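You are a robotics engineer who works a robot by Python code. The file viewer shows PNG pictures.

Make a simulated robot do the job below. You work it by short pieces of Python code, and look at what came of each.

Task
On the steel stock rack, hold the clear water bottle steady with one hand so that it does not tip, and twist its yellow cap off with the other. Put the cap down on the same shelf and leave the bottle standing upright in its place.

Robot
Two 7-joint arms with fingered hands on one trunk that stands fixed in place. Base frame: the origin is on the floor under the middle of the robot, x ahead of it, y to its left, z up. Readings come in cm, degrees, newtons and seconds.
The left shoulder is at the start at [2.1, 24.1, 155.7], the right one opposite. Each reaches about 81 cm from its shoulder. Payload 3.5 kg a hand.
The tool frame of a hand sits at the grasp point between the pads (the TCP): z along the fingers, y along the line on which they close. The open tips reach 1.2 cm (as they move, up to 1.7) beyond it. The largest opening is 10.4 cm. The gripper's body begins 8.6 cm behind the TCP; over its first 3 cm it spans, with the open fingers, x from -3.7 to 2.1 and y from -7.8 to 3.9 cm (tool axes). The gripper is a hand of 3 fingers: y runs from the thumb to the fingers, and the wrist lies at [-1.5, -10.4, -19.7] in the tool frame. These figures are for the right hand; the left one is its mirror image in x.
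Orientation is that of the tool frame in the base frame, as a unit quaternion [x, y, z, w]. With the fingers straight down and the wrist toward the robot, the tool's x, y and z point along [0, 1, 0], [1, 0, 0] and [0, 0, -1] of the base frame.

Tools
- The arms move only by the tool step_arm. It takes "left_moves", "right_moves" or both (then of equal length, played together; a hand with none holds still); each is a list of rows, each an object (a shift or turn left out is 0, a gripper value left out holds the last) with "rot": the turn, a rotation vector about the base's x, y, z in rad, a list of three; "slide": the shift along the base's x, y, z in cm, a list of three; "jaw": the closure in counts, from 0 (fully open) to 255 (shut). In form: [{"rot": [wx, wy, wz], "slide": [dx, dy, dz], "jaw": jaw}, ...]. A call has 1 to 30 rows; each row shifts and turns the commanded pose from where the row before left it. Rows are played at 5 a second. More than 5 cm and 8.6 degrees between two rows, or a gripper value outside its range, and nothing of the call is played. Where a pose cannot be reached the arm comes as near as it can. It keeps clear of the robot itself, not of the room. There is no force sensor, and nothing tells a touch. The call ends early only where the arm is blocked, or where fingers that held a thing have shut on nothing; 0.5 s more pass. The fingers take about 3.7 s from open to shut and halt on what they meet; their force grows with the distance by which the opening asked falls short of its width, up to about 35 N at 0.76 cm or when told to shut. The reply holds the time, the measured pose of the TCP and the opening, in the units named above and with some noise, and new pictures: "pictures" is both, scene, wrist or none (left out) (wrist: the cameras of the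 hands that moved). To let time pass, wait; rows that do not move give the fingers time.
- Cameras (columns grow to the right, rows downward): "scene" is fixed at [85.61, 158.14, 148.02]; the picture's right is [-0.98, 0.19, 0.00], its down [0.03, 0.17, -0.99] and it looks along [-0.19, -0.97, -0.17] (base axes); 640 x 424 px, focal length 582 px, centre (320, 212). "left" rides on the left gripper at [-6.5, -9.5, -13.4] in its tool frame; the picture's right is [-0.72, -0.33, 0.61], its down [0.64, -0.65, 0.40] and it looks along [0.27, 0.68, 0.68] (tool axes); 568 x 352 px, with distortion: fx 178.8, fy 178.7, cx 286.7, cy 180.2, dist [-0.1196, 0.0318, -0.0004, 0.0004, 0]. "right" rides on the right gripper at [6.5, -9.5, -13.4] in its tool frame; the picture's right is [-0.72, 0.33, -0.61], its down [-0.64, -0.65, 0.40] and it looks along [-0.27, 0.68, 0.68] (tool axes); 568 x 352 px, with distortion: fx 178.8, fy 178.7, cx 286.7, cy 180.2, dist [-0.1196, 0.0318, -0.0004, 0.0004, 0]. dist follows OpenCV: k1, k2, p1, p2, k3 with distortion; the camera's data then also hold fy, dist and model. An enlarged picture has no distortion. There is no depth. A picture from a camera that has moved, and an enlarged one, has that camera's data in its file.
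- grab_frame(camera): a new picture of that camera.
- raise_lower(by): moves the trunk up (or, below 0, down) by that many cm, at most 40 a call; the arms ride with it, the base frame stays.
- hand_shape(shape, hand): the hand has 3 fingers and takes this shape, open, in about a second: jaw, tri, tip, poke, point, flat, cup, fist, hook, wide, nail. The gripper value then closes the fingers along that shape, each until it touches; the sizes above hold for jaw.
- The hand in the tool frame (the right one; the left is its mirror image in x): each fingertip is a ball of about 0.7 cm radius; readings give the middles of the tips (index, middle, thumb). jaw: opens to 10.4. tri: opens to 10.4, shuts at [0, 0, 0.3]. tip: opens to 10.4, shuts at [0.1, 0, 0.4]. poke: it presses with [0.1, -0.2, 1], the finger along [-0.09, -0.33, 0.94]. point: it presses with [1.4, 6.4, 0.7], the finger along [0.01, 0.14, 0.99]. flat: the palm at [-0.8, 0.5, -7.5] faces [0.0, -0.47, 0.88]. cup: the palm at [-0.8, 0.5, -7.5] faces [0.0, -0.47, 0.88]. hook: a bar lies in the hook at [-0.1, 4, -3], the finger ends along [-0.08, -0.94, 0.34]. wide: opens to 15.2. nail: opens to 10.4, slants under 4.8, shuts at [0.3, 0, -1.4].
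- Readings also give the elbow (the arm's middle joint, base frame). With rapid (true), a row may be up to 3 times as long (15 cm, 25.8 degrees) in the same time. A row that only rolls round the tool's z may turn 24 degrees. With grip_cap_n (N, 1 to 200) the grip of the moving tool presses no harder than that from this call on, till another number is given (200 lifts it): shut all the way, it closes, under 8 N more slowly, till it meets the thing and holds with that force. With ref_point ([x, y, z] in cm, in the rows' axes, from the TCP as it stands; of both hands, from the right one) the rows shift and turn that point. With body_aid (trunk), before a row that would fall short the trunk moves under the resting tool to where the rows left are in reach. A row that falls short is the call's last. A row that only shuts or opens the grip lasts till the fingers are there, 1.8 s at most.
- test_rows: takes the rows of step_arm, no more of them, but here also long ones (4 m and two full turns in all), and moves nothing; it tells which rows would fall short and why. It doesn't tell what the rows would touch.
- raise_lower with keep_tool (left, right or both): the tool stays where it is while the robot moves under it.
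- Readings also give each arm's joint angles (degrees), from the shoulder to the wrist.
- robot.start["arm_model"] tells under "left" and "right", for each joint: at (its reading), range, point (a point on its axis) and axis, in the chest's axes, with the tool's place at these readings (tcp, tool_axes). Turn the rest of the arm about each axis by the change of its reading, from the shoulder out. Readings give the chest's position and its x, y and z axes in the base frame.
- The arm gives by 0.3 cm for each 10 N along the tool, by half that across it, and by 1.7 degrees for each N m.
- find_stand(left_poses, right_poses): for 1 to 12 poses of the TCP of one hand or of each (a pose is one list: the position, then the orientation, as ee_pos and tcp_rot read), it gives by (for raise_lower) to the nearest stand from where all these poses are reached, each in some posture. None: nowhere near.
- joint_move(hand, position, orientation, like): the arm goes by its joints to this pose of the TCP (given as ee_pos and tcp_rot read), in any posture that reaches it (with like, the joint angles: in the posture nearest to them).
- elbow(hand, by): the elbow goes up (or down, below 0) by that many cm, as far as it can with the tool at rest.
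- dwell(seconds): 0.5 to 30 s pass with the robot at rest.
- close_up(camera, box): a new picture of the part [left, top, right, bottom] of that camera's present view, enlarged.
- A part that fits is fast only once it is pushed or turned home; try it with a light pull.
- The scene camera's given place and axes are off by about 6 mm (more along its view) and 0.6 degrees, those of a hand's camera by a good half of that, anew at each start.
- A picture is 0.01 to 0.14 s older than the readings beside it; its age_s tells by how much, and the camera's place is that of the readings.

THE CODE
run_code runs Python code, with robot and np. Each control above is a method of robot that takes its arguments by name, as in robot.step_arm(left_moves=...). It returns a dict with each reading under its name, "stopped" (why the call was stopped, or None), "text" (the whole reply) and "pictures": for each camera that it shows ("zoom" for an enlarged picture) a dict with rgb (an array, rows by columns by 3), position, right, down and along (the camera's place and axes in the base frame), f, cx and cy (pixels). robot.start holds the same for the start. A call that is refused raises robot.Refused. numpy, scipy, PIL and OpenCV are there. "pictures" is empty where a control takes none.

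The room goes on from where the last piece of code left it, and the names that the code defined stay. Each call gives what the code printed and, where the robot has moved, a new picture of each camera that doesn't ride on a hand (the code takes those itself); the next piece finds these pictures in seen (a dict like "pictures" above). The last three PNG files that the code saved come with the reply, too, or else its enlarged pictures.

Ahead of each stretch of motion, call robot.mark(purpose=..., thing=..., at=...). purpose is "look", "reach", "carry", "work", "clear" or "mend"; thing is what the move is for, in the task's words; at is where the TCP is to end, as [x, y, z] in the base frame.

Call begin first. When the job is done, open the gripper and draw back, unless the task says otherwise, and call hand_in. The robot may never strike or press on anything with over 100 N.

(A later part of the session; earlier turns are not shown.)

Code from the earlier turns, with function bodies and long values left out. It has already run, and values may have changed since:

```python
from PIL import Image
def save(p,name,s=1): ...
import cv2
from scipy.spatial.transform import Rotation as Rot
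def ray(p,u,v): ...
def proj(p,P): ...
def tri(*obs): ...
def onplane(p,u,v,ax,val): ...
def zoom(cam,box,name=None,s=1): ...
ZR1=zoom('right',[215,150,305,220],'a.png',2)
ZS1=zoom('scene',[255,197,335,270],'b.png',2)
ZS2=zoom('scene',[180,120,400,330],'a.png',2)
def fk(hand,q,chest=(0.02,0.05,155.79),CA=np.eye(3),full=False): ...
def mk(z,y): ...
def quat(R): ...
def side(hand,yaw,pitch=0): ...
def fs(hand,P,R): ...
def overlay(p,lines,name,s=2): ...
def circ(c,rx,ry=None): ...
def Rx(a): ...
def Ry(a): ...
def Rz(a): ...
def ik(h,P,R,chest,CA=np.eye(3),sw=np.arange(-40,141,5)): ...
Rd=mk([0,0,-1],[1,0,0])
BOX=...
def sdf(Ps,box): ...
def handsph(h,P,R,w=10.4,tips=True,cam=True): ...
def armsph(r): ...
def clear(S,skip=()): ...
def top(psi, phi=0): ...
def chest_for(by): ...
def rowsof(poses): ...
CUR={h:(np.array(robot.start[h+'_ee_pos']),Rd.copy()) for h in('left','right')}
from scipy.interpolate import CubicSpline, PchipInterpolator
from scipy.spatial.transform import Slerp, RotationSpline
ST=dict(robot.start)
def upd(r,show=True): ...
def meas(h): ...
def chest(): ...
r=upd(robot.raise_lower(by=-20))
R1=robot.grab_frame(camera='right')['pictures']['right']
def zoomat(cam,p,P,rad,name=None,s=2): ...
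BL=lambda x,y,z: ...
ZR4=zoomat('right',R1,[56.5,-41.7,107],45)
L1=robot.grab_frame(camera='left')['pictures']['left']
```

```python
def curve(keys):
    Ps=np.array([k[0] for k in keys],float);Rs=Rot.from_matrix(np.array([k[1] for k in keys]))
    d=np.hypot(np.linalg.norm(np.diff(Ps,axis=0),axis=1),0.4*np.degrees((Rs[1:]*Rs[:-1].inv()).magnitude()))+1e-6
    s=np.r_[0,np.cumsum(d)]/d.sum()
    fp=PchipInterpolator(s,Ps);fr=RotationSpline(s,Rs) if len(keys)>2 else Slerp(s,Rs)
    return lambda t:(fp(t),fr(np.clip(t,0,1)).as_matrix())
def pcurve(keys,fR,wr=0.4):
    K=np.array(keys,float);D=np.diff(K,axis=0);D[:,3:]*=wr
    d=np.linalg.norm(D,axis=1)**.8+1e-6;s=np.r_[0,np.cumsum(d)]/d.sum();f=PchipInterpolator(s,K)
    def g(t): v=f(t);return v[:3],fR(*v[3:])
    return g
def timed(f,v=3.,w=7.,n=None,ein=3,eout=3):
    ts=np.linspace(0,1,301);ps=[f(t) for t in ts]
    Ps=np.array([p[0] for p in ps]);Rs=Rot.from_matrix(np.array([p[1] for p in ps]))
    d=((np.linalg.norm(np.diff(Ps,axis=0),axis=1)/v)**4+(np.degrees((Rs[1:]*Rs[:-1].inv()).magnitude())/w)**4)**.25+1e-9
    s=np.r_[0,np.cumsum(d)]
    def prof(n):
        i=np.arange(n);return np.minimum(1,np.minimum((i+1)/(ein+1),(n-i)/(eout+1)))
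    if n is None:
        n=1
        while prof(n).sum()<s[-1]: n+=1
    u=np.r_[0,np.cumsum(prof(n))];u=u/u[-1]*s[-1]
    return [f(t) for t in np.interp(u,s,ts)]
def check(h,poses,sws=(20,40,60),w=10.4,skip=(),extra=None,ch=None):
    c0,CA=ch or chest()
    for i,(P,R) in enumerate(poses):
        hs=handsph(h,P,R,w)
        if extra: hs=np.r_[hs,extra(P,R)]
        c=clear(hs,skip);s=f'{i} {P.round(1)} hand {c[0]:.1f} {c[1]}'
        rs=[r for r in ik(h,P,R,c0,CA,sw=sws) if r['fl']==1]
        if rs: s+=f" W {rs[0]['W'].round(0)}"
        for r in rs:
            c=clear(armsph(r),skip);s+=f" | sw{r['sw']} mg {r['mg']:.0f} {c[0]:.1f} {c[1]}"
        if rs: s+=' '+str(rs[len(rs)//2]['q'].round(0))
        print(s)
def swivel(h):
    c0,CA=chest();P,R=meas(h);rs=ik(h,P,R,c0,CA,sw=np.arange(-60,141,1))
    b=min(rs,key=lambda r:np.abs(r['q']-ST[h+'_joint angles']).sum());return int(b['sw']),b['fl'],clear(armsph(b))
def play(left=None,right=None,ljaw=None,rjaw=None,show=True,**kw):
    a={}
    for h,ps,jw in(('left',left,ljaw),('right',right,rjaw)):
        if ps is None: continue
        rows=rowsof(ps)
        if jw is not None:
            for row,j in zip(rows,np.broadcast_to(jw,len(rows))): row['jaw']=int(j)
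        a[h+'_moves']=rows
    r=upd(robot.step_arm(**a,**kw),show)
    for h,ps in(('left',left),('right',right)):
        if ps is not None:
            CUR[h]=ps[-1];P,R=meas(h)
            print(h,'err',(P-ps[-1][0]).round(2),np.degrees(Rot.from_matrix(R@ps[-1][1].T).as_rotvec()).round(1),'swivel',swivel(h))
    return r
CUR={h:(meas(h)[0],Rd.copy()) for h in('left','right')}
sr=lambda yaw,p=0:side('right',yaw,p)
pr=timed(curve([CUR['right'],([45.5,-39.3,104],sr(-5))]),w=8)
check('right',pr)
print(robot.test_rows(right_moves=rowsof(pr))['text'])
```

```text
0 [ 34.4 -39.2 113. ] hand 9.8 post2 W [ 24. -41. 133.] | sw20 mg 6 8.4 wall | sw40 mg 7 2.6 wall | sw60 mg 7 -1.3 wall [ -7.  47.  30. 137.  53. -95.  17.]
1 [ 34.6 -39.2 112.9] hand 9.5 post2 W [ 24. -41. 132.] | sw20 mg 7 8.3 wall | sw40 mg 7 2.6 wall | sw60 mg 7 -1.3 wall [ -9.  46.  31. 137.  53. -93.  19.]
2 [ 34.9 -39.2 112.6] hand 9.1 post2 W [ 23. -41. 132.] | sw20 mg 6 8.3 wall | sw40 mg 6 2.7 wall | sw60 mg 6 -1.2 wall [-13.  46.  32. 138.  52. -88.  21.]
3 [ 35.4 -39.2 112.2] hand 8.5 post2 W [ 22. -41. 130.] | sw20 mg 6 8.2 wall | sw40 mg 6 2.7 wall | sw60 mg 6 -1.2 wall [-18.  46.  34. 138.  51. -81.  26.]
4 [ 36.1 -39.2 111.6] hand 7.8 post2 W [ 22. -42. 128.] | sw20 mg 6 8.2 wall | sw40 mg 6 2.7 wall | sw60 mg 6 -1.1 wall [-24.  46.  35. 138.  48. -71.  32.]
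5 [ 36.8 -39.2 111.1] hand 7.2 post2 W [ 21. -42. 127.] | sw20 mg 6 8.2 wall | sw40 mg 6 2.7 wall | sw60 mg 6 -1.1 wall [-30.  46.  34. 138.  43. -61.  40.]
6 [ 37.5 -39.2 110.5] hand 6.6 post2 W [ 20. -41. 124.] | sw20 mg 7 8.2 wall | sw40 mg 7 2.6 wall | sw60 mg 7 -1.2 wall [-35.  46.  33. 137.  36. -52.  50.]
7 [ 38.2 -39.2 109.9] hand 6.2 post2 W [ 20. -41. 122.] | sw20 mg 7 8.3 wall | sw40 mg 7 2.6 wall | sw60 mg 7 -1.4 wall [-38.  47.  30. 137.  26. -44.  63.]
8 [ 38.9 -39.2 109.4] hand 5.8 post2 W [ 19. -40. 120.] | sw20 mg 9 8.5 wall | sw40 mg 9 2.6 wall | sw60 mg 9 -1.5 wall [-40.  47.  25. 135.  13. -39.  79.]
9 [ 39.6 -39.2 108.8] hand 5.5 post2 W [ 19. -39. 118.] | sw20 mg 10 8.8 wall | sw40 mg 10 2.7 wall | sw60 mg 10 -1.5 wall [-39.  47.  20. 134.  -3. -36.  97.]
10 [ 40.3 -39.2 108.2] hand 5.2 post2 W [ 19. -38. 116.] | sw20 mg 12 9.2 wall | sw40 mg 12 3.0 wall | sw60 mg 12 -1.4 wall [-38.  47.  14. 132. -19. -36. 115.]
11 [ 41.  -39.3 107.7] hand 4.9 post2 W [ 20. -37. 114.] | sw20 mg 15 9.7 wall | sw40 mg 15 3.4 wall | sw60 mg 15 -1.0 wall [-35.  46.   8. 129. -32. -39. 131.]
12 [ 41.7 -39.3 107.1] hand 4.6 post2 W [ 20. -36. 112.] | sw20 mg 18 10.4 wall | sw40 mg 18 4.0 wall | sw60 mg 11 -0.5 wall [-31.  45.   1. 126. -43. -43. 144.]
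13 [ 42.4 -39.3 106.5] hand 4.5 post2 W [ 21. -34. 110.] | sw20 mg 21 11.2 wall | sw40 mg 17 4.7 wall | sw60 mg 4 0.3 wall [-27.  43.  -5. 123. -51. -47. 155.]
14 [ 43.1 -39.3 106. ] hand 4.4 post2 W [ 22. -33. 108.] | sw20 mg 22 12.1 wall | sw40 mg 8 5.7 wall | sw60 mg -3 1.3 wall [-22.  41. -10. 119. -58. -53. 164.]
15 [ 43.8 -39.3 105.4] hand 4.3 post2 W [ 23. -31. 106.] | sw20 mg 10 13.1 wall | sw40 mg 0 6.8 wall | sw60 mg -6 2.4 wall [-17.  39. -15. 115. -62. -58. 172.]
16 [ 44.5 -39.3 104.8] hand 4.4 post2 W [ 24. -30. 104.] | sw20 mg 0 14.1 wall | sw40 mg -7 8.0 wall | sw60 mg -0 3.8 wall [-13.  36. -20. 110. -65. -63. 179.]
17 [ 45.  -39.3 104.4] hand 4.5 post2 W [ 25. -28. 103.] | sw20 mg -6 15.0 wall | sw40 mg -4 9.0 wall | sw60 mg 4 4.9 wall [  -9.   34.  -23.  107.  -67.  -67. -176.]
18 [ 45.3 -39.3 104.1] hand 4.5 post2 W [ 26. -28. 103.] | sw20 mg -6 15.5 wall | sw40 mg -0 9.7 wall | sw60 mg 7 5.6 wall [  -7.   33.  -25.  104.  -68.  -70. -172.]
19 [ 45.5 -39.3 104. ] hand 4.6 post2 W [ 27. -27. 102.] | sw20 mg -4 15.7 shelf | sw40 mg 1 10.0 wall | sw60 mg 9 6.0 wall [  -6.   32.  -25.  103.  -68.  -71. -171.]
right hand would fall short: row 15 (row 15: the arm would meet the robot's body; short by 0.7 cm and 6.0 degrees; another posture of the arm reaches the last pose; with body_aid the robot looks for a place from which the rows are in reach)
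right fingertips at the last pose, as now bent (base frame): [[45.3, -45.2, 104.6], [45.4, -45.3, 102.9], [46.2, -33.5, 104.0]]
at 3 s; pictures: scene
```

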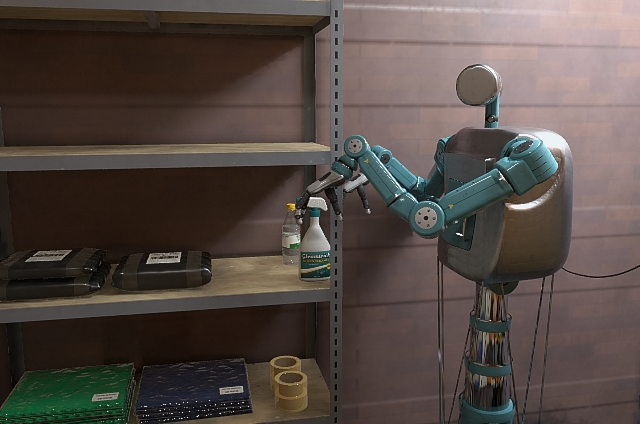

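```python
PIT=30;YAW0=0
BOT=np.array([56.5,-41.75,94.])
def rpose(x,y,z,yaw,dep=0.8):
    # right TCP pose for bottle base centre at x,y,z
    R=sr(yaw,PIT);return np.array([x,y,z+10.0])+R[:,2]*dep,R
GP=rpose(*BOT,YAW0);print(GP[0])
pr=timed(curve([CUR['right'],([48.5,-40.6,106],sr(YAW0,PIT))]),w=7.5)
check('right',pr+[GP])
def botsph(P,R):
    c=P-R[:,2]*0.8;return np.array([np.r_[c+[0,0,k],3.3] for k in(-6.7,-3,1,4)]+[np.r_[c+[0,0,10],1.8]])
def rcurve(keys):
    f=pcurve(keys,lambda yaw:yaw)
    def g(t): p,yaw=f(t);return rpose(*p,yaw)
    return g
HOLD=[37,7,95.5,95]
carry=[[56.5,-41.75,94,0],[56.2,-41.7,95.3,0],[48,-39,96,6],[37.5,-30,96,40],[33.5,-13,95.7,82],HOLD]
pc=timed(rcurve(carry),v=3,w=5)
print();check('right',pc,w=6.5,extra=botsph,skip=('shelf',))
allp=pr[::3]+[GP]+pc[1::2]+[pc[-1]]
print(len(allp),robot.test_rows(right_moves=rowsof(allp))['text'])
```

```text
-39.3 112.7] hand 9.0 post2 W [ 24. -41. 132.] | sw20 mg 7 8.3 wall | sw40 mg 7 2.6 wall | sw60 mg 7 -1.3 wall [-10.  46.  30. 137.  51. -91.  22.]
3 [ 35.8 -39.3 112.3] hand 8.2 post2 W [ 24. -41. 131.] | sw20 mg 7 8.3 wall | sw40 mg 7 2.6 wall | sw60 mg 7 -1.3 wall [-13.  47.  30. 137.  49. -86.  27.]
4 [ 36.7 -39.4 111.9] hand 7.3 post2 W [ 23. -41. 130.] | sw20 mg 7 8.4 wall | sw40 mg 7 2.6 wall | sw60 mg 7 -1.3 wall [-16.  47.  30. 137.  45. -81.  33.]
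5 [ 37.7 -39.5 111.4] hand 6.4 post2 W [ 23. -40. 128.] | sw20 mg 7 8.4 wall | sw40 mg 7 2.6 wall | sw60 mg 7 -1.4 wall [-18.  47.  28. 137.  41. -76.  41.]
6 [ 38.6 -39.6 110.9] hand 5.7 post2 W [ 23. -40. 127.] | sw20 mg 7 8.5 wall | sw40 mg 7 2.7 wall | sw60 mg 7 -1.4 wall [-20.  47.  27. 137.  36. -71.  49.]
7 [ 39.6 -39.7 110.5] hand 5.0 post2 W [ 23. -39. 126.] | sw20 mg 8 8.7 wall | sw40 mg 8 2.7 wall | sw60 mg 8 -1.5 wall [-21.  47.  24. 136.  30. -68.  58.]
8 [ 40.5 -39.8 110. ] hand 4.4 post2 W [ 23. -39. 124.] | sw20 mg 8 8.9 wall | sw40 mg 8 2.8 wall | sw60 mg 8 -1.5 wall [-21.  47.  21. 136.  23. -65.  68.]
9 [ 41.4 -39.9 109.5] hand 3.9 post2 W [ 24. -38. 123.] | sw20 mg 9 9.2 wall | sw40 mg 9 2.9 wall | sw60 mg 9 -1.4 wall [-21.  46.  17. 135.  16. -64.  78.]
10 [ 42.4 -40.  109.1] hand 3.5 post2 W [ 24. -37. 122.] | sw20 mg 10 9.5 wall | sw40 mg 10 3.2 wall | sw60 mg 10 -1.3 wall [-19.  46.  13. 134.   9. -63.  88.]
11 [ 43.3 -40.1 108.6] hand 3.2 post2 W [ 25. -36. 121.] | sw20 mg 12 10.0 wall | sw40 mg 12 3.5 wall | sw60 mg 12 -1.0 wall [-17.  45.   8. 132.   2. -64.  97.]
12 [ 44.3 -40.2 108.1] hand 2.9 post2 W [ 26. -35. 119.] | sw20 mg 14 10.5 wall | sw40 mg 14 3.9 wall | sw60 mg 14 -0.7 wall [-15.  45.   3. 130.  -5. -65. 106.]
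13 [ 45.2 -40.3 107.6] hand 2.8 post2 W [ 26. -34. 118.] | sw20 mg 16 11.0 wall | sw40 mg 16 4.4 wall | sw60 mg 16 -0.2 wall [-12.  44.  -1. 128. -11. -67. 115.]
14 [ 46.1 -40.4 107.2] hand 2.8 post2 W [ 27. -33. 117.] | sw20 mg 18 11.6 wall | sw40 mg 18 5.0 wall | sw60 mg 18 0.5 wall [ -8.  42.  -6. 126. -16. -70. 123.]
15 [ 47.1 -40.5 106.7] hand 2.8 post2 W [ 29. -32. 116.] | sw20 mg 21 12.3 wall | sw40 mg 21 5.8 wall | sw60 mg 21 1.2 wall [ -5.  41. -10. 123. -20. -72. 131.]
16 [ 47.8 -40.5 106.4] hand 2.9 post2 W [ 30. -31. 115.] | sw20 mg 24 12.9 wall | sw40 mg 24 6.3 wall | sw60 mg 18 1.8 wall [ -2.  40. -13. 120. -23. -75. 137.]
17 [ 48.3 -40.6 106.1] hand 3.0 post2 W [ 30. -30. 115.] | sw20 mg 25 13.3 wall | sw40 mg 25 6.8 wall | sw60 mg 15 2.3 wall [ -0.  39. -15. 119. -25. -76. 140.]
18 [ 48.5 -40.6 106. ] hand 3.0 post2 W [ 31. -30. 115.] | sw20 mg 26 13.4 wall | sw40 mg 26 7.0 wall | sw60 mg 13 2.5 wall [  1.  38. -16. 118. -25. -77. 142.]
19 [ 57.2 -41.8 103.6] hand 3.3 post2 W [ 39. -31. 112.] | sw20 mg 43 6.3 spray | sw40 mg 28 6.7 spray | sw60 mg 13 5.3 wall [ 18.  35. -24.  95. -24. -68. 144.]

0 [ 57.2 -41.8 103.6] hand 4.1 post2 W [ 39. -31. 112.] | sw20 mg 43 6.3 spray | sw40 mg 28 6.7 spray | sw60 mg 13 5.3 wall [ 18.  35. -24.  95. -24. -68. 144.]
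1 [ 57.1 -41.7 104.3] hand 4.1 post2 W [ 39. -31. 113.] | sw20 mg 44 6.6 spray | sw40 mg 29 7.0 spray | sw60 mg 14 5.1 wall [ 18.  35. -23.  96. -24. -69. 143.]
2 [ 56.1 -41.5 105.1] hand 3.7 post2 W [ 38. -31. 114.] | sw20 mg 44 7.6 spray | sw40 mg 30 8.0 spray | sw60 mg 14 4.6 wall [ 16.  36. -22. 100. -23. -71. 142.]
3 [ 54.  -40.9 105.4] hand 3.7 post2 W [ 36. -31. 114.] | sw20 mg 38 9.3 spray | sw40 mg 31 7.9 wall | sw60 mg 15 3.8 wall [ 11.  37. -20. 106. -23. -71. 141.]
4 [ 51.2 -40.  105.5] hand 4.5 post2 W [ 33. -31. 114.] | sw20 mg 31 11.9 spray | sw40 mg 31 7.3 wall | sw60 mg 15 3.0 wall [  5.  38. -17. 113. -23. -72. 141.]
5 [ 48.6 -38.9 105.6] hand 5.4 post2 W [ 30. -30. 114.] | sw20 mg 25 13.3 wall | sw40 mg 25 6.8 wall | sw60 mg 15 2.3 wall [ -2.  39. -15. 119. -24. -71. 140.]
6 [ 46.3 -37.6 105.6] hand 6.7 post2 W [ 27. -30. 114.] | sw20 mg 20 13.0 wall | sw40 mg 20 6.3 wall | sw60 mg 15 1.7 wall [ -8.  40. -12. 124. -24. -68. 139.]
7 [ 44.5 -36.4 105.6] hand 7.9 post2 W [ 25. -31. 114.] | sw20 mg 17 12.6 wall | sw40 mg 17 5.8 wall | sw60 mg 15 1.1 wall [-14.  41. -10. 127. -23. -64. 138.]
8 [ 42.9 -35.2 105.6] hand 8.2 spray W [ 23. -31. 114.] | sw20 mg 14 12.3 wall | sw40 mg 14 5.4 wall | sw60 mg 14 0.6 wall [-20.  42.  -7. 130. -23. -59. 137.]
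9 [ 41.5 -34.  105.6] hand 8.3 spray W [ 21. -32. 114.] | sw20 mg 12 11.9 wall | sw40 mg 12 5.0 wall | sw60 mg 12 0.2 wall [-24.  42.  -4. 132. -21. -54. 135.]
10 [ 40.3 -32.8 105.6] hand 8.3 spray W [ 20. -32. 114.] | sw20 mg 10 11.6 wall | sw40 mg 10 4.7 wall | sw60 mg 10 -0.1 wall [-29.  43.  -2. 134. -20. -48. 133.]
11 [ 39.2 -31.5 105.6] hand 8.0 spray W [ 19. -33. 114.] | sw20 mg 9 11.4 wall | sw40 mg 9 4.5 wall | sw60 mg 9 -0.3 wall [-32.  43.   0. 135. -18. -43. 131.]
12 [ 38.3 -30.1 105.6] hand 7.7 spray W [ 18. -33. 114.] | sw20 mg 9 11.2 wall | sw40 mg 9 4.3 wall | sw60 mg 9 -0.4 wall [-35.  44.   1. 135. -15. -38. 127.]
13 [ 37.6 -28.5 105.6] hand 7.5 spray W [ 17. -33. 114.] | sw20 mg 8 11.1 wall | sw40 mg 8 4.3 wall | sw60 mg 8 -0.5 wall [-36.  44.   2. 136. -12. -34. 123.]
14 [ 36.9 -27.  105.6] hand 7.4 spray W [ 17. -33. 114.] | sw20 mg 8 11.1 wall | sw40 mg 8 4.2 wall | sw60 mg 8 -0.6 wall [-37.  44.   3. 136.  -7. -31. 117.]
15 [ 36.3 -25.4 105.6] hand 6.8 spray W [ 17. -33. 114.] | sw20 mg 8 11.0 wall | sw40 mg 8 4.2 wall | sw60 mg 8 -0.6 wall [-37.  44.   3. 136.  -0. -28. 109.]
16 [ 35.7 -23.8 105.5] hand 6.5 spray W [ 17. -33. 114.] | sw20 mg 8 11.1 wall | sw40 mg 8 4.2 wall | sw60 mg 8 -0.5 wall [-37.  44.   3. 136.   8. -25. 100.]
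17 [ 35.2 -22.1 105.5] hand 6.7 spray W [ 18. -33. 114.] | sw20 mg 9 11.2 wall | sw40 mg 9 4.3 wall | sw60 mg 9 -0.5 wall [-35.  44.   2. 135.  18. -24.  89.]
18 [ 34.7 -20.3 105.5] hand 6.9 spray W [ 18. -33. 114.] | sw20 mg 9 11.4 wall | sw40 mg 9 4.5 wall | sw60 mg 9 -0.3 wall [-34.  43.   0. 135.  27. -24.  78.]
19 [ 34.3 -18.4 105.4] hand 7.2 spray W [ 19. -32. 114.] | sw20 mg 9 11.7 wall | sw40 mg 9 4.7 wall | sw60 mg 9 -0.1 wall [-31.  43.  -2. 135.  35. -25.  69.]
20 [ 33.9 -16.2 105.4] hand 6.8 post1 W [ 19. -31. 114.] | sw20 mg 10 12.2 wall | sw40 mg 10 5.2 wall | sw60 mg 10 0.3 wall [-28.  42.  -5. 134.  41. -27.  62.]
21 [ 33.6 -13.8 105.3] hand 6.2 post1 W [ 20. -30. 114.] | sw20 mg 10 12.9 wall | sw40 mg 10 5.8 wall | sw60 mg 10 0.9 wall [-23.  41.  -9. 134.  43. -30.  57.]
22 [ 33.6 -11.  105.3] hand 5.6 post1 W [ 21. -27. 114.] | sw20 mg 11 14.0 wall | sw40 mg 11 6.9 wall | sw60 mg 11 1.9 wall [-19.  38. -14. 133.  42. -33.  57.]
23 [ 33.7  -8.1 105.2] hand 5.2 post1 W [ 22. -25. 114.] | sw20 mg 12 15.3 wall | sw40 mg 12 8.1 wall | sw60 mg 12 3.2 wall [-14.  36. -19. 132.  40. -36.  57.]
24 [ 34.   -5.2 105.2] hand 4.8 post1 W [ 23. -23. 114.] | sw20 mg 13 16.7 wall | sw40 mg 13 9.7 wall | sw60 mg 13 4.7 wall [ -9.  33. -24. 131.  38. -38.  57.]
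25 [ 34.5  -2.3 105.2] hand 5.0 post1 W [ 24. -20. 114.] | sw20 mg 16 17.3 post1 | sw40 mg 16 11.4 wall | sw60 mg 16 6.6 wall [ -4.  30. -29. 128.  35. -40.  58.]
26 [ 35.1   0.6 105.2] hand 5.5 post1 W [ 26. -18. 114.] | sw20 mg 19 15.4 post1 | sw40 mg 19 13.3 wall | sw60 mg 19 8.6 wall [  0.  26. -33. 125.  33. -42.  59.]
27 [ 35.7   3.4 105.1] hand 6.4 post1 W [ 27. -15. 114.] | sw20 mg 22 13.7 post1 | sw40 mg 22 13.4 post1 | sw60 mg 22 10.8 wall [  4.  22. -37. 122.  30. -43.  60.]
28 [ 36.3   5.6 105.1] hand 7.6 post1 W [ 27. -13. 114.] | sw20 mg 25 12.8 post1 | sw40 mg 25 12.4 post1 | sw60 mg 25 12.3 post1 [  7.  19. -40. 119.  28. -44.  62.]
29 [ 36.7   7.  105.1] hand 8.2 post1 W [ 28. -12. 114.] | sw20 mg 27 12.3 post1 | sw40 mg 27 11.9 post1 | sw60 mg 27 11.8 post1 [  9.  17. -41. 117.  27. -44.  63.]
30 [ 36.9   7.7 105.1] hand 8.5 post1 W [ 28. -11. 114.] | sw20 mg 26 12.0 post1 | sw40 mg 28 11.7 post1 | sw60 mg 28 11.5 post1 [ 10.  16. -42. 116.  26. -44.  63.]
24 every row is in reach
right fingertips at the last pose, as now bent (base frame): [[42.7, 8.7, 105.3], [42.9, 8.0, 103.8], [31.1, 7.3, 104.9]]
at 3 s; pictures: scene
```

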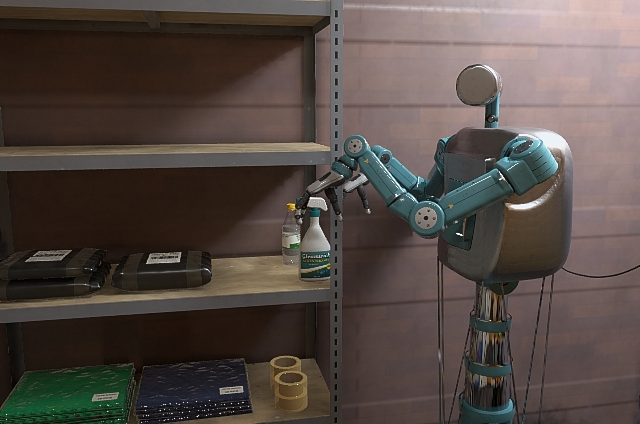

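```python
print(swivel('right'),swivel('left'))
for u,v in [(870,522),(870,755),(870,395)]: print(onplane(ZS2,u/2,v/2,1,-57))
W1=zoom('right',[120,220,420,352]);im=np.asarray(W1['rgb']).astype(float)
g=im.mean(2);g=cv2.GaussianBlur(g,(0,0),1.2)-cv2.GaussianBlur(g,(0,0),12)
Image.fromarray(np.clip(128+g*14,0,255).astype('uint8')).resize((1136,702)).save('a.png')
overlay(W1,[np.array([[0,y,0],[60,y,0]]) for y in(-56,-60)],'b.png')
```

```text
(45, 1, (1.4631601254252402, 'wall')) (17, 1, (6.363842454154637, 'post1'))
[ 32.43 -57.    94.85]
[ 32.24 -57.    71.33]
[ 32.53 -57.   107.33]
at 3 s; pictures: a.png, b.png
```

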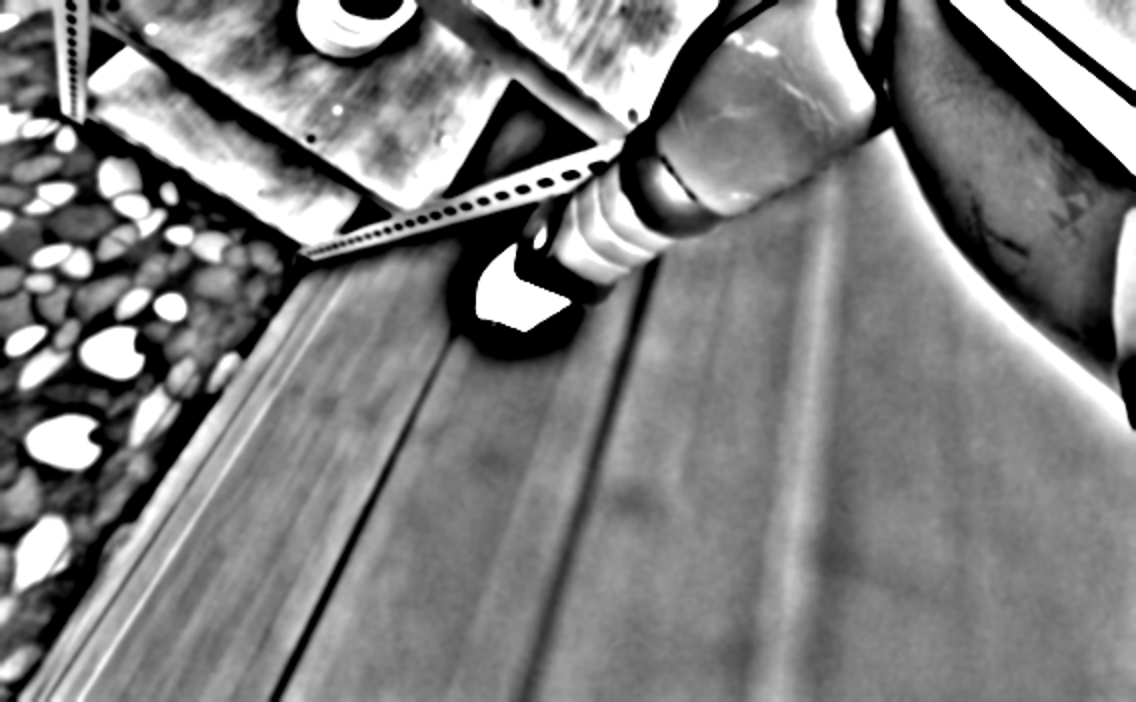

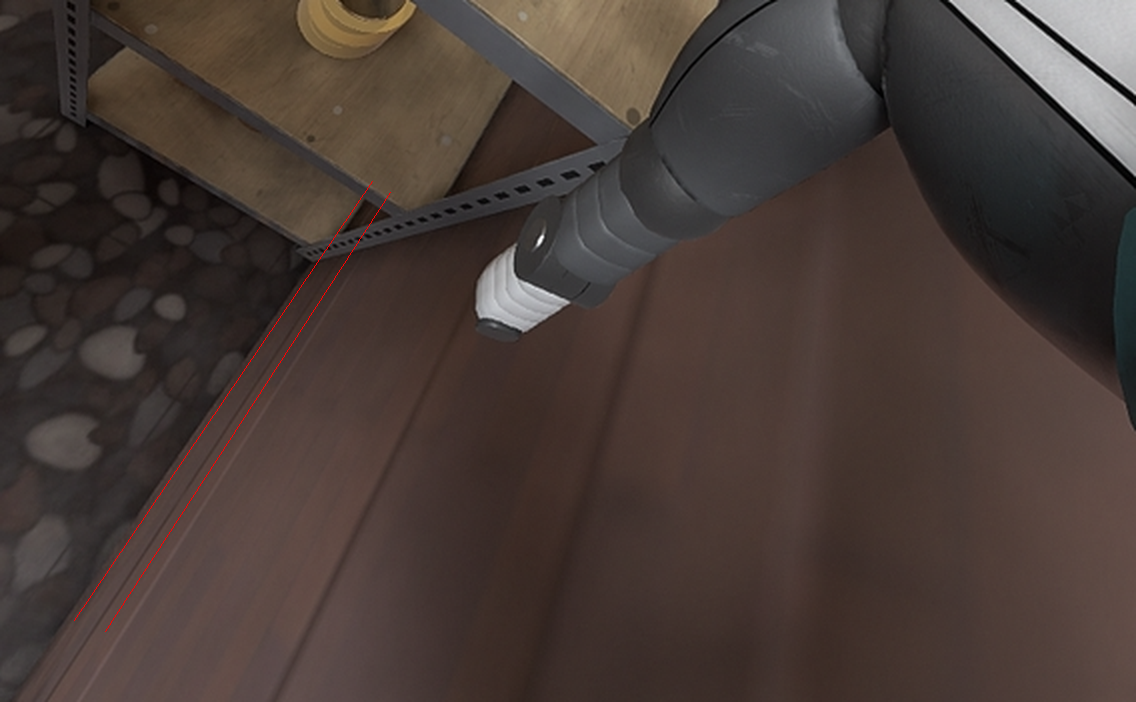

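```python
print(onplane(W1,385/2,470/2,2,71.5),onplane(W1,597/2,460/2,2,95),onplane(W1,802/2,470/2,2,107.4))
print(robot.test_rows(right_moves=rowsof(pr))['text'])
```

```text
[ 24.82 -55.3   71.5 ] [ 28.61 -55.66  95.  ] [ 29.94 -55.65 107.4 ]
every row is in reach
right fingertips at the last pose, as now bent (base frame): [[49.1, -46.4, 106.2], [48.4, -46.5, 104.7], [48.7, -34.7, 105.8]]
at 3 s; pictures: scene
```

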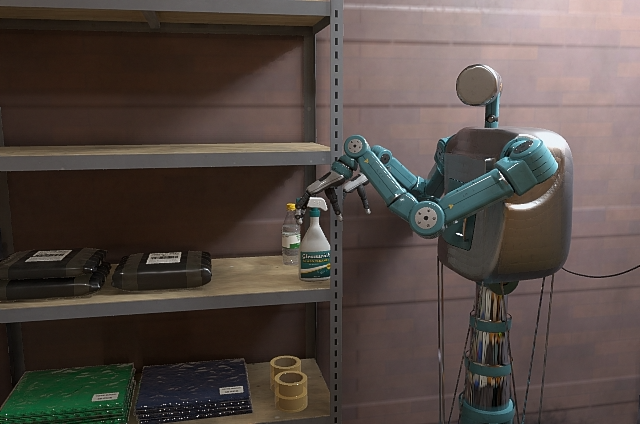

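```python
BOX['wall']=([-100,-100,0],[200,-55.6,250])
c0,CA=chest()
for r in ik('right',*meas('right'),c0,CA,sw=[15,20,25,30,45]):
    if r['fl']==1: print(r['sw'],r['E'].round(1),r['q'].round(0))
robot.mark(purpose='reach',thing='clear water bottle',at=GP[0].round(1).tolist())
r=upd(robot.elbow(hand='right',by=-7));print(swivel('right'))
print(robot.test_rows(right_moves=rowsof(pr+[GP]))['text'])
print(robot.test_rows(right_moves=rowsof(allp))['text'])
```

```text
15 [  8.1 -39.2 109.8] [   7.   27.   32.  137.   42. -113.    1.]
20 [  6.8 -40.8 110.7] [   4.   31.   31.  137.   44. -110.    5.]
25 [  5.6 -42.4 111.7] [   2.   35.   31.  137.   47. -106.    8.]
30 [  4.5 -44.  112.9] [  -1.   39.   30.  137.   49. -103.   11.]
45 [  1.8 -48.2 117.4] [-11.  50.  30. 137.  55. -91.  20.]
time_s: 4.0
left_ee_pos: [54.25, 0.11, 118.27]
left_tcp_rot: [0.707, 0.707, 0.0, 0.0]
left_width: 10.35
left_shape: jaw
left_fingertips: [[-0.5, 5.79, 0.28], [1.16, 5.86, 0.41], [0.0, -5.93, 0.15]]
left_joint angles: [55.5, -11.6, -31.4, 86.5, -1.1, -106.4, 32.9]
left_elbow: [28.45, 16.56, 120.05]
right_ee_pos: [34.42, -39.14, 112.99]
right_tcp_rot: [0.707, 0.707, 0.001, -0.001]
right_width: 10.38
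right_shape: jaw
right_fingertips: [[0.54, 5.79, 0.29], [-1.1, 5.92, 0.43], [0.02, -5.87, 0.12]]
right_joint angles: [3.8, 31.5, 31.2, 137.0, 44.7, -108.6, 5.1]
right_elbow: [6.39, -41.25, 110.77]
trunk travel left (down, up): [-45.1, 30.3]
chest position: [1.47, 0.07, 135.71]
chest axes: [[0.9992, -0.0001, -0.039], [0.0001, 1.0, -0.0003], [0.039, 0.0003, 0.9992]]
(21, 1, (7.645188950304707, 'wall'))
every row is in reach
right fingertips at the last pose, as now bent (base frame): [[57.8, -47.5, 103.8], [57.0, -47.6, 102.3], [57.4, -35.8, 103.4]]
every row is in reach
right fingertips at the last pose, as now bent (base frame): [[42.7, 8.7, 105.3], [42.9, 8.0, 103.8], [31.1, 7.3, 104.9]]
at 4 s; pictures: scene
```

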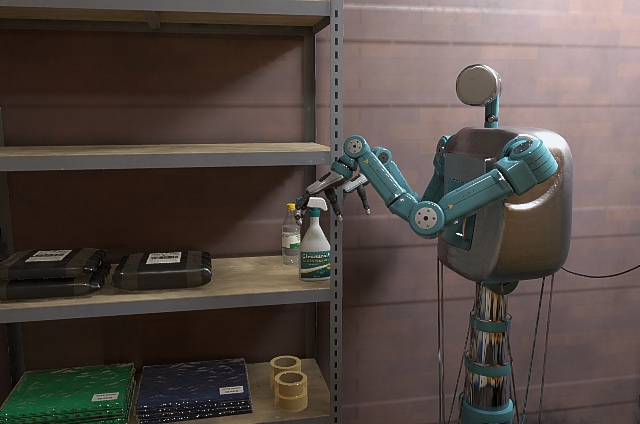

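```python
r=play(right=pr,rjaw=0,pictures='wrist')
R2=r['pictures']['right'];overlay(R2,BL(*BOT),'a.png')
ZR5=zoomat('right',R2,[56.5,-41.7,106],90);overlay(ZR5,BL(*BOT),'b.png')
```

```text
time_s: 7.9
left_ee_pos: [54.23, 0.09, 118.22]
left_tcp_rot: [0.707, 0.707, 0.0, 0.0]
left_width: 10.35
left_shape: jaw
left_fingertips: [[-0.5, 5.79, 0.28], [1.16, 5.86, 0.41], [0.0, -5.93, 0.15]]
left_joint angles: [55.6, -11.6, -31.4, 86.5, -1.1, -106.4, 32.9]
left_elbow: [28.34, 16.49, 119.79]
right_ee_pos: [48.65, -40.45, 106.0]
right_tcp_rot: [0.866, 0.0, 0.501, 0.0]
right_width: 10.38
right_shape: jaw
right_fingertips: [[0.54, 5.79, 0.29], [-1.1, 5.92, 0.43], [0.02, -5.87, 0.12]]
right_joint angles: [0.1, -2.3, 13.6, 117.6, -32.0, -54.8, 100.6]
right_elbow: [5.17, -23.66, 105.21]
right joints allow a turn about the tool's z of: [10.0, -320.0]
trunk travel left (down, up): [-45.1, 30.3]
chest position: [1.37, -0.03, 135.65]
chest axes: [[0.9992, 0.0, -0.039], [0.0, 1.0, 0.0], [0.039, 0.0, 0.9992]]
right err [0.15 0.15 0.  ] [ 0.  -0.1 -0. ] swivel (-10, 1, (13.150617565265243, 'spray'))
at 8 s; pictures: scene, a.png, b.png
```

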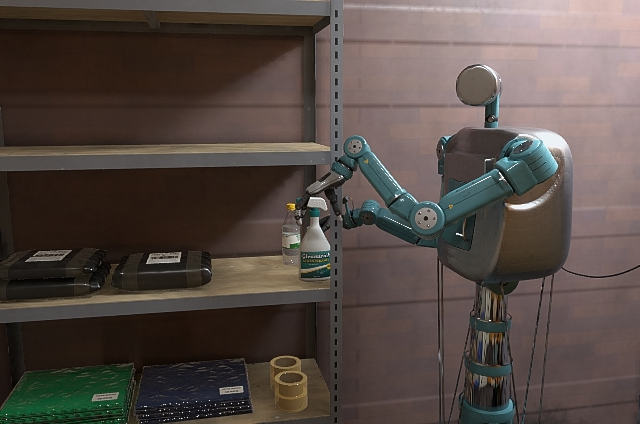

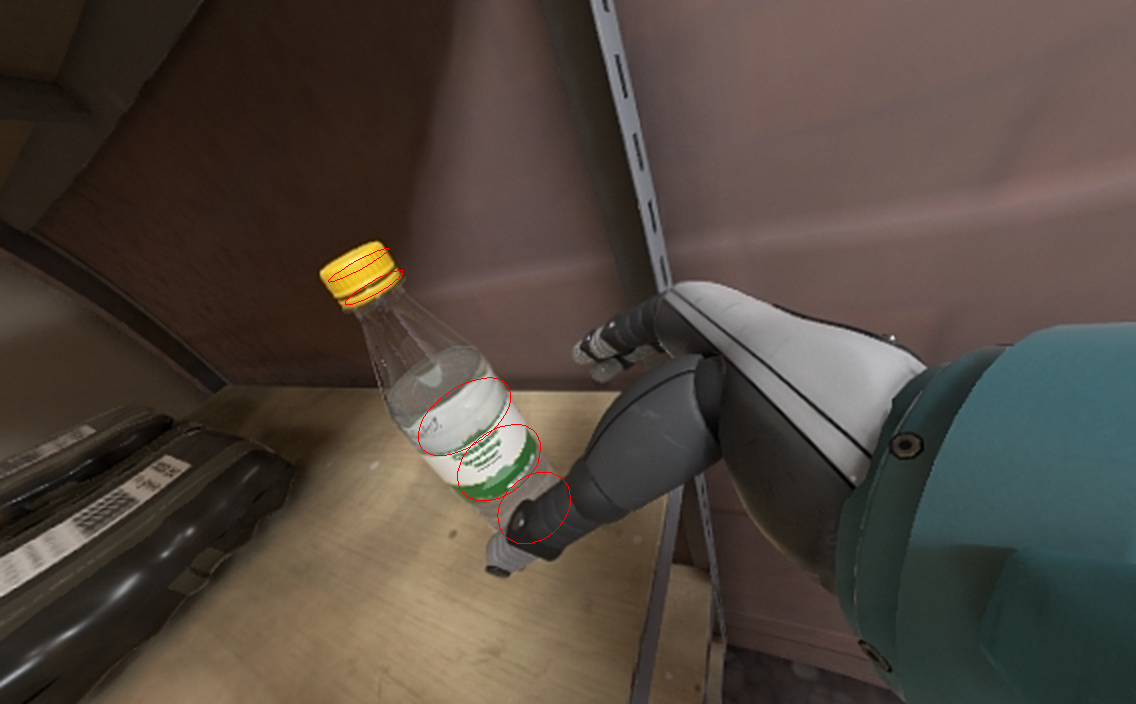

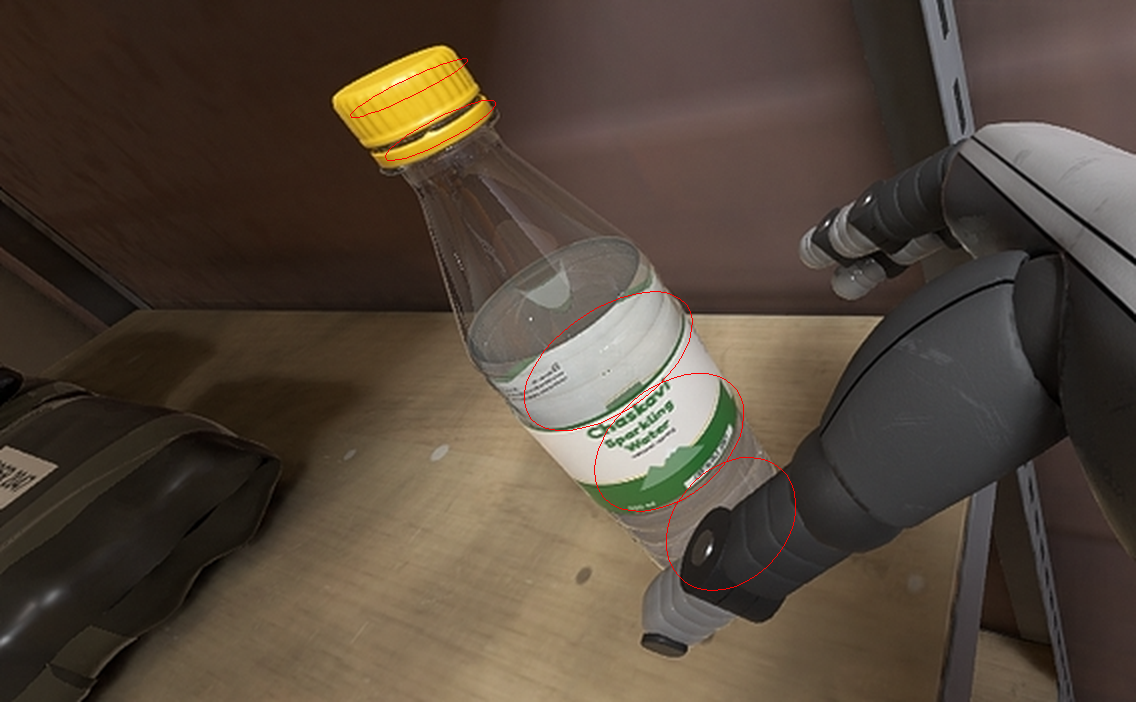

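```python
def ymask(p,near=None):
    hsv=cv2.cvtColor(np.asarray(p['rgb']).astype('uint8'),cv2.COLOR_RGB2HSV)
    m=((hsv[...,0]>=16)&(hsv[...,0]<=34)&(hsv[...,1]>165)&(hsv[...,2]>70)).astype('uint8')
    m=cv2.morphologyEx(m,cv2.MORPH_CLOSE,np.ones((7,7),'uint8'))
    n,lab,st,cen=cv2.connectedComponentsWithStats(m)
    k=1+np.argmax(st[1:,4]);pts=np.argwhere(lab==k)[:,::-1]
    hull=cv2.convexHull(pts.astype('int32'));M=cv2.moments(hull)
    return (M['m10']/M['m00']+.5,M['m01']/M['m00']+.5),hull[:,0,:]+.5
obs=[(p,*ymask(p)[0]) for p in (ZR1,ZR4,ZR5,ZS1)]
print([o[1:] for o in obs]);print(tri(*obs),tri(*obs[:3]))
print('dark',tri((ZR1,373/2,319/2),(ZR4,276/2,405/2),(ZR5,583/2,575/2)))
print('white',tri((ZR1,644/2,146/2),(ZR4,508/2,192/2),(ZR5,439/2,453/2)))
def emul(h,q,poses,ch=None,wt=np.ones(7)):
    c0,CA=ch or chest();q=np.array(q,float);out=[]
    for a,b in zip(poses[:-1],poses[1:]):
        f=curve([a,b])
        for t in (.25,.5,.75,1,1):
            Pt,Rt=f(t);P,T,pts,axs=fk(h,q,c0,CA,True)
            J=np.array([np.r_[np.cross(ax,P-p)/100,ax] for p,ax in zip(pts,axs)]).T
            e=np.r_[(Pt-P)/100,Rot.from_matrix(Rt@T.T).as_rotvec()]
            q+=np.degrees(wt*(np.linalg.pinv(J*wt)@e))
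        out.append((q.copy(),pts[3]))
    return out
print(emul('right',[3.8,31.5,31.2,137.0,44.7,-108.6,5.1],pr)[-1])
```

```text
[(363.2310501620471, 116.24444928167175), (393.59261177282923, 95.84118764025547), (206.6848032994924, 53.53288917089678), (295.92982218611786, 57.418855492372955)]
(array([ 56.45, -41.67, 114.9 ]), [0.32, 0.16, 0.4, 0.15]) (array([ 55.94, -41.48, 115.14]), [0.15, 0.22, 0.37])
dark (array([ 61.82, -37.89,  94.32]), [0.3, 0.26, 0.54])
white (array([ 69.94, -40.02, 101.05]), [1.13, 1.3, 1.32])
(array([ 16.2314484 , -31.71501599,  42.13259265, 117.67303745,
       -19.76221397, -38.50743166,  55.93384943]), array([ 11.87798422,  -9.86663358, 110.2104223 ]))
at 8 s; pictures: none, as the robot has not moved
```

```python
BOT=np.array([56.5,-41.7,94.]);GP=rpose(*BOT,YAW0)
pg=timed(curve([CUR['right'],([53,-41.55,104.6],GP[1]),GP]),v=2.2,ein=2,eout=2)
r=play(right=pg,rjaw=0,pictures='wrist',show=False)
R3=r['pictures']['right'];ZR6=zoom('right',[150,30,450,330],'a.png',2)
r=play(right=[GP]*3,rjaw=255,pictures='wrist')
ZR7=zoom('right',[150,30,450,330],'b.png',2)
ZS5=zoom('scene',[255,197,335,270],'c.png',2)
```

```text
right err [ 0.04  0.01 -0.16] [-0.1 -0.1  0.1] swivel (8, 1, (6.051322106164876, 'spray'))
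time_s: 12.6
left_ee_pos: [54.21, 0.08, 118.25]
left_tcp_rot: [0.707, 0.707, 0.0, 0.0]
left_width: 10.35
left_shape: jaw
left_fingertips: [[-0.5, 5.79, 0.28], [1.16, 5.86, 0.41], [0.0, -5.93, 0.15]]
left_joint angles: [55.5, -11.6, -31.4, 86.5, -1.1, -106.4, 32.9]
left_elbow: [28.34, 16.64, 120.06]
right_ee_pos: [57.24, -41.67, 103.45]
right_tcp_rot: [0.866, 0.001, 0.5, 0.0]
right_width: 4.26
right_shape: jaw
right_fingertips: [[0.64, 2.54, 0.36], [-1.15, 3.1, 0.37], [0.04, -3.19, 0.27]]
right_joint angles: [13.3, 12.6, 0.9, 94.5, -33.9, -56.1, 120.5]
right_elbow: [11.85, -30.83, 107.23]
right joints allow a turn about the tool's z of: [210.0, -200.0]
trunk travel left (down, up): [-45.1, 30.3]
chest position: [1.37, 0.06, 135.77]
chest axes: [[0.9993, 0.0, -0.0387], [0.0, 1.0, 0.0], [0.0387, 0.0, 0.9993]]
right err [ 0.05  0.03 -0.15] [-0.1 -0.   0.1] swivel (8, 1, (6.035315226121685, 'spray'))
at 13 s; pictures: scene, a.png, b.png, c.png
```

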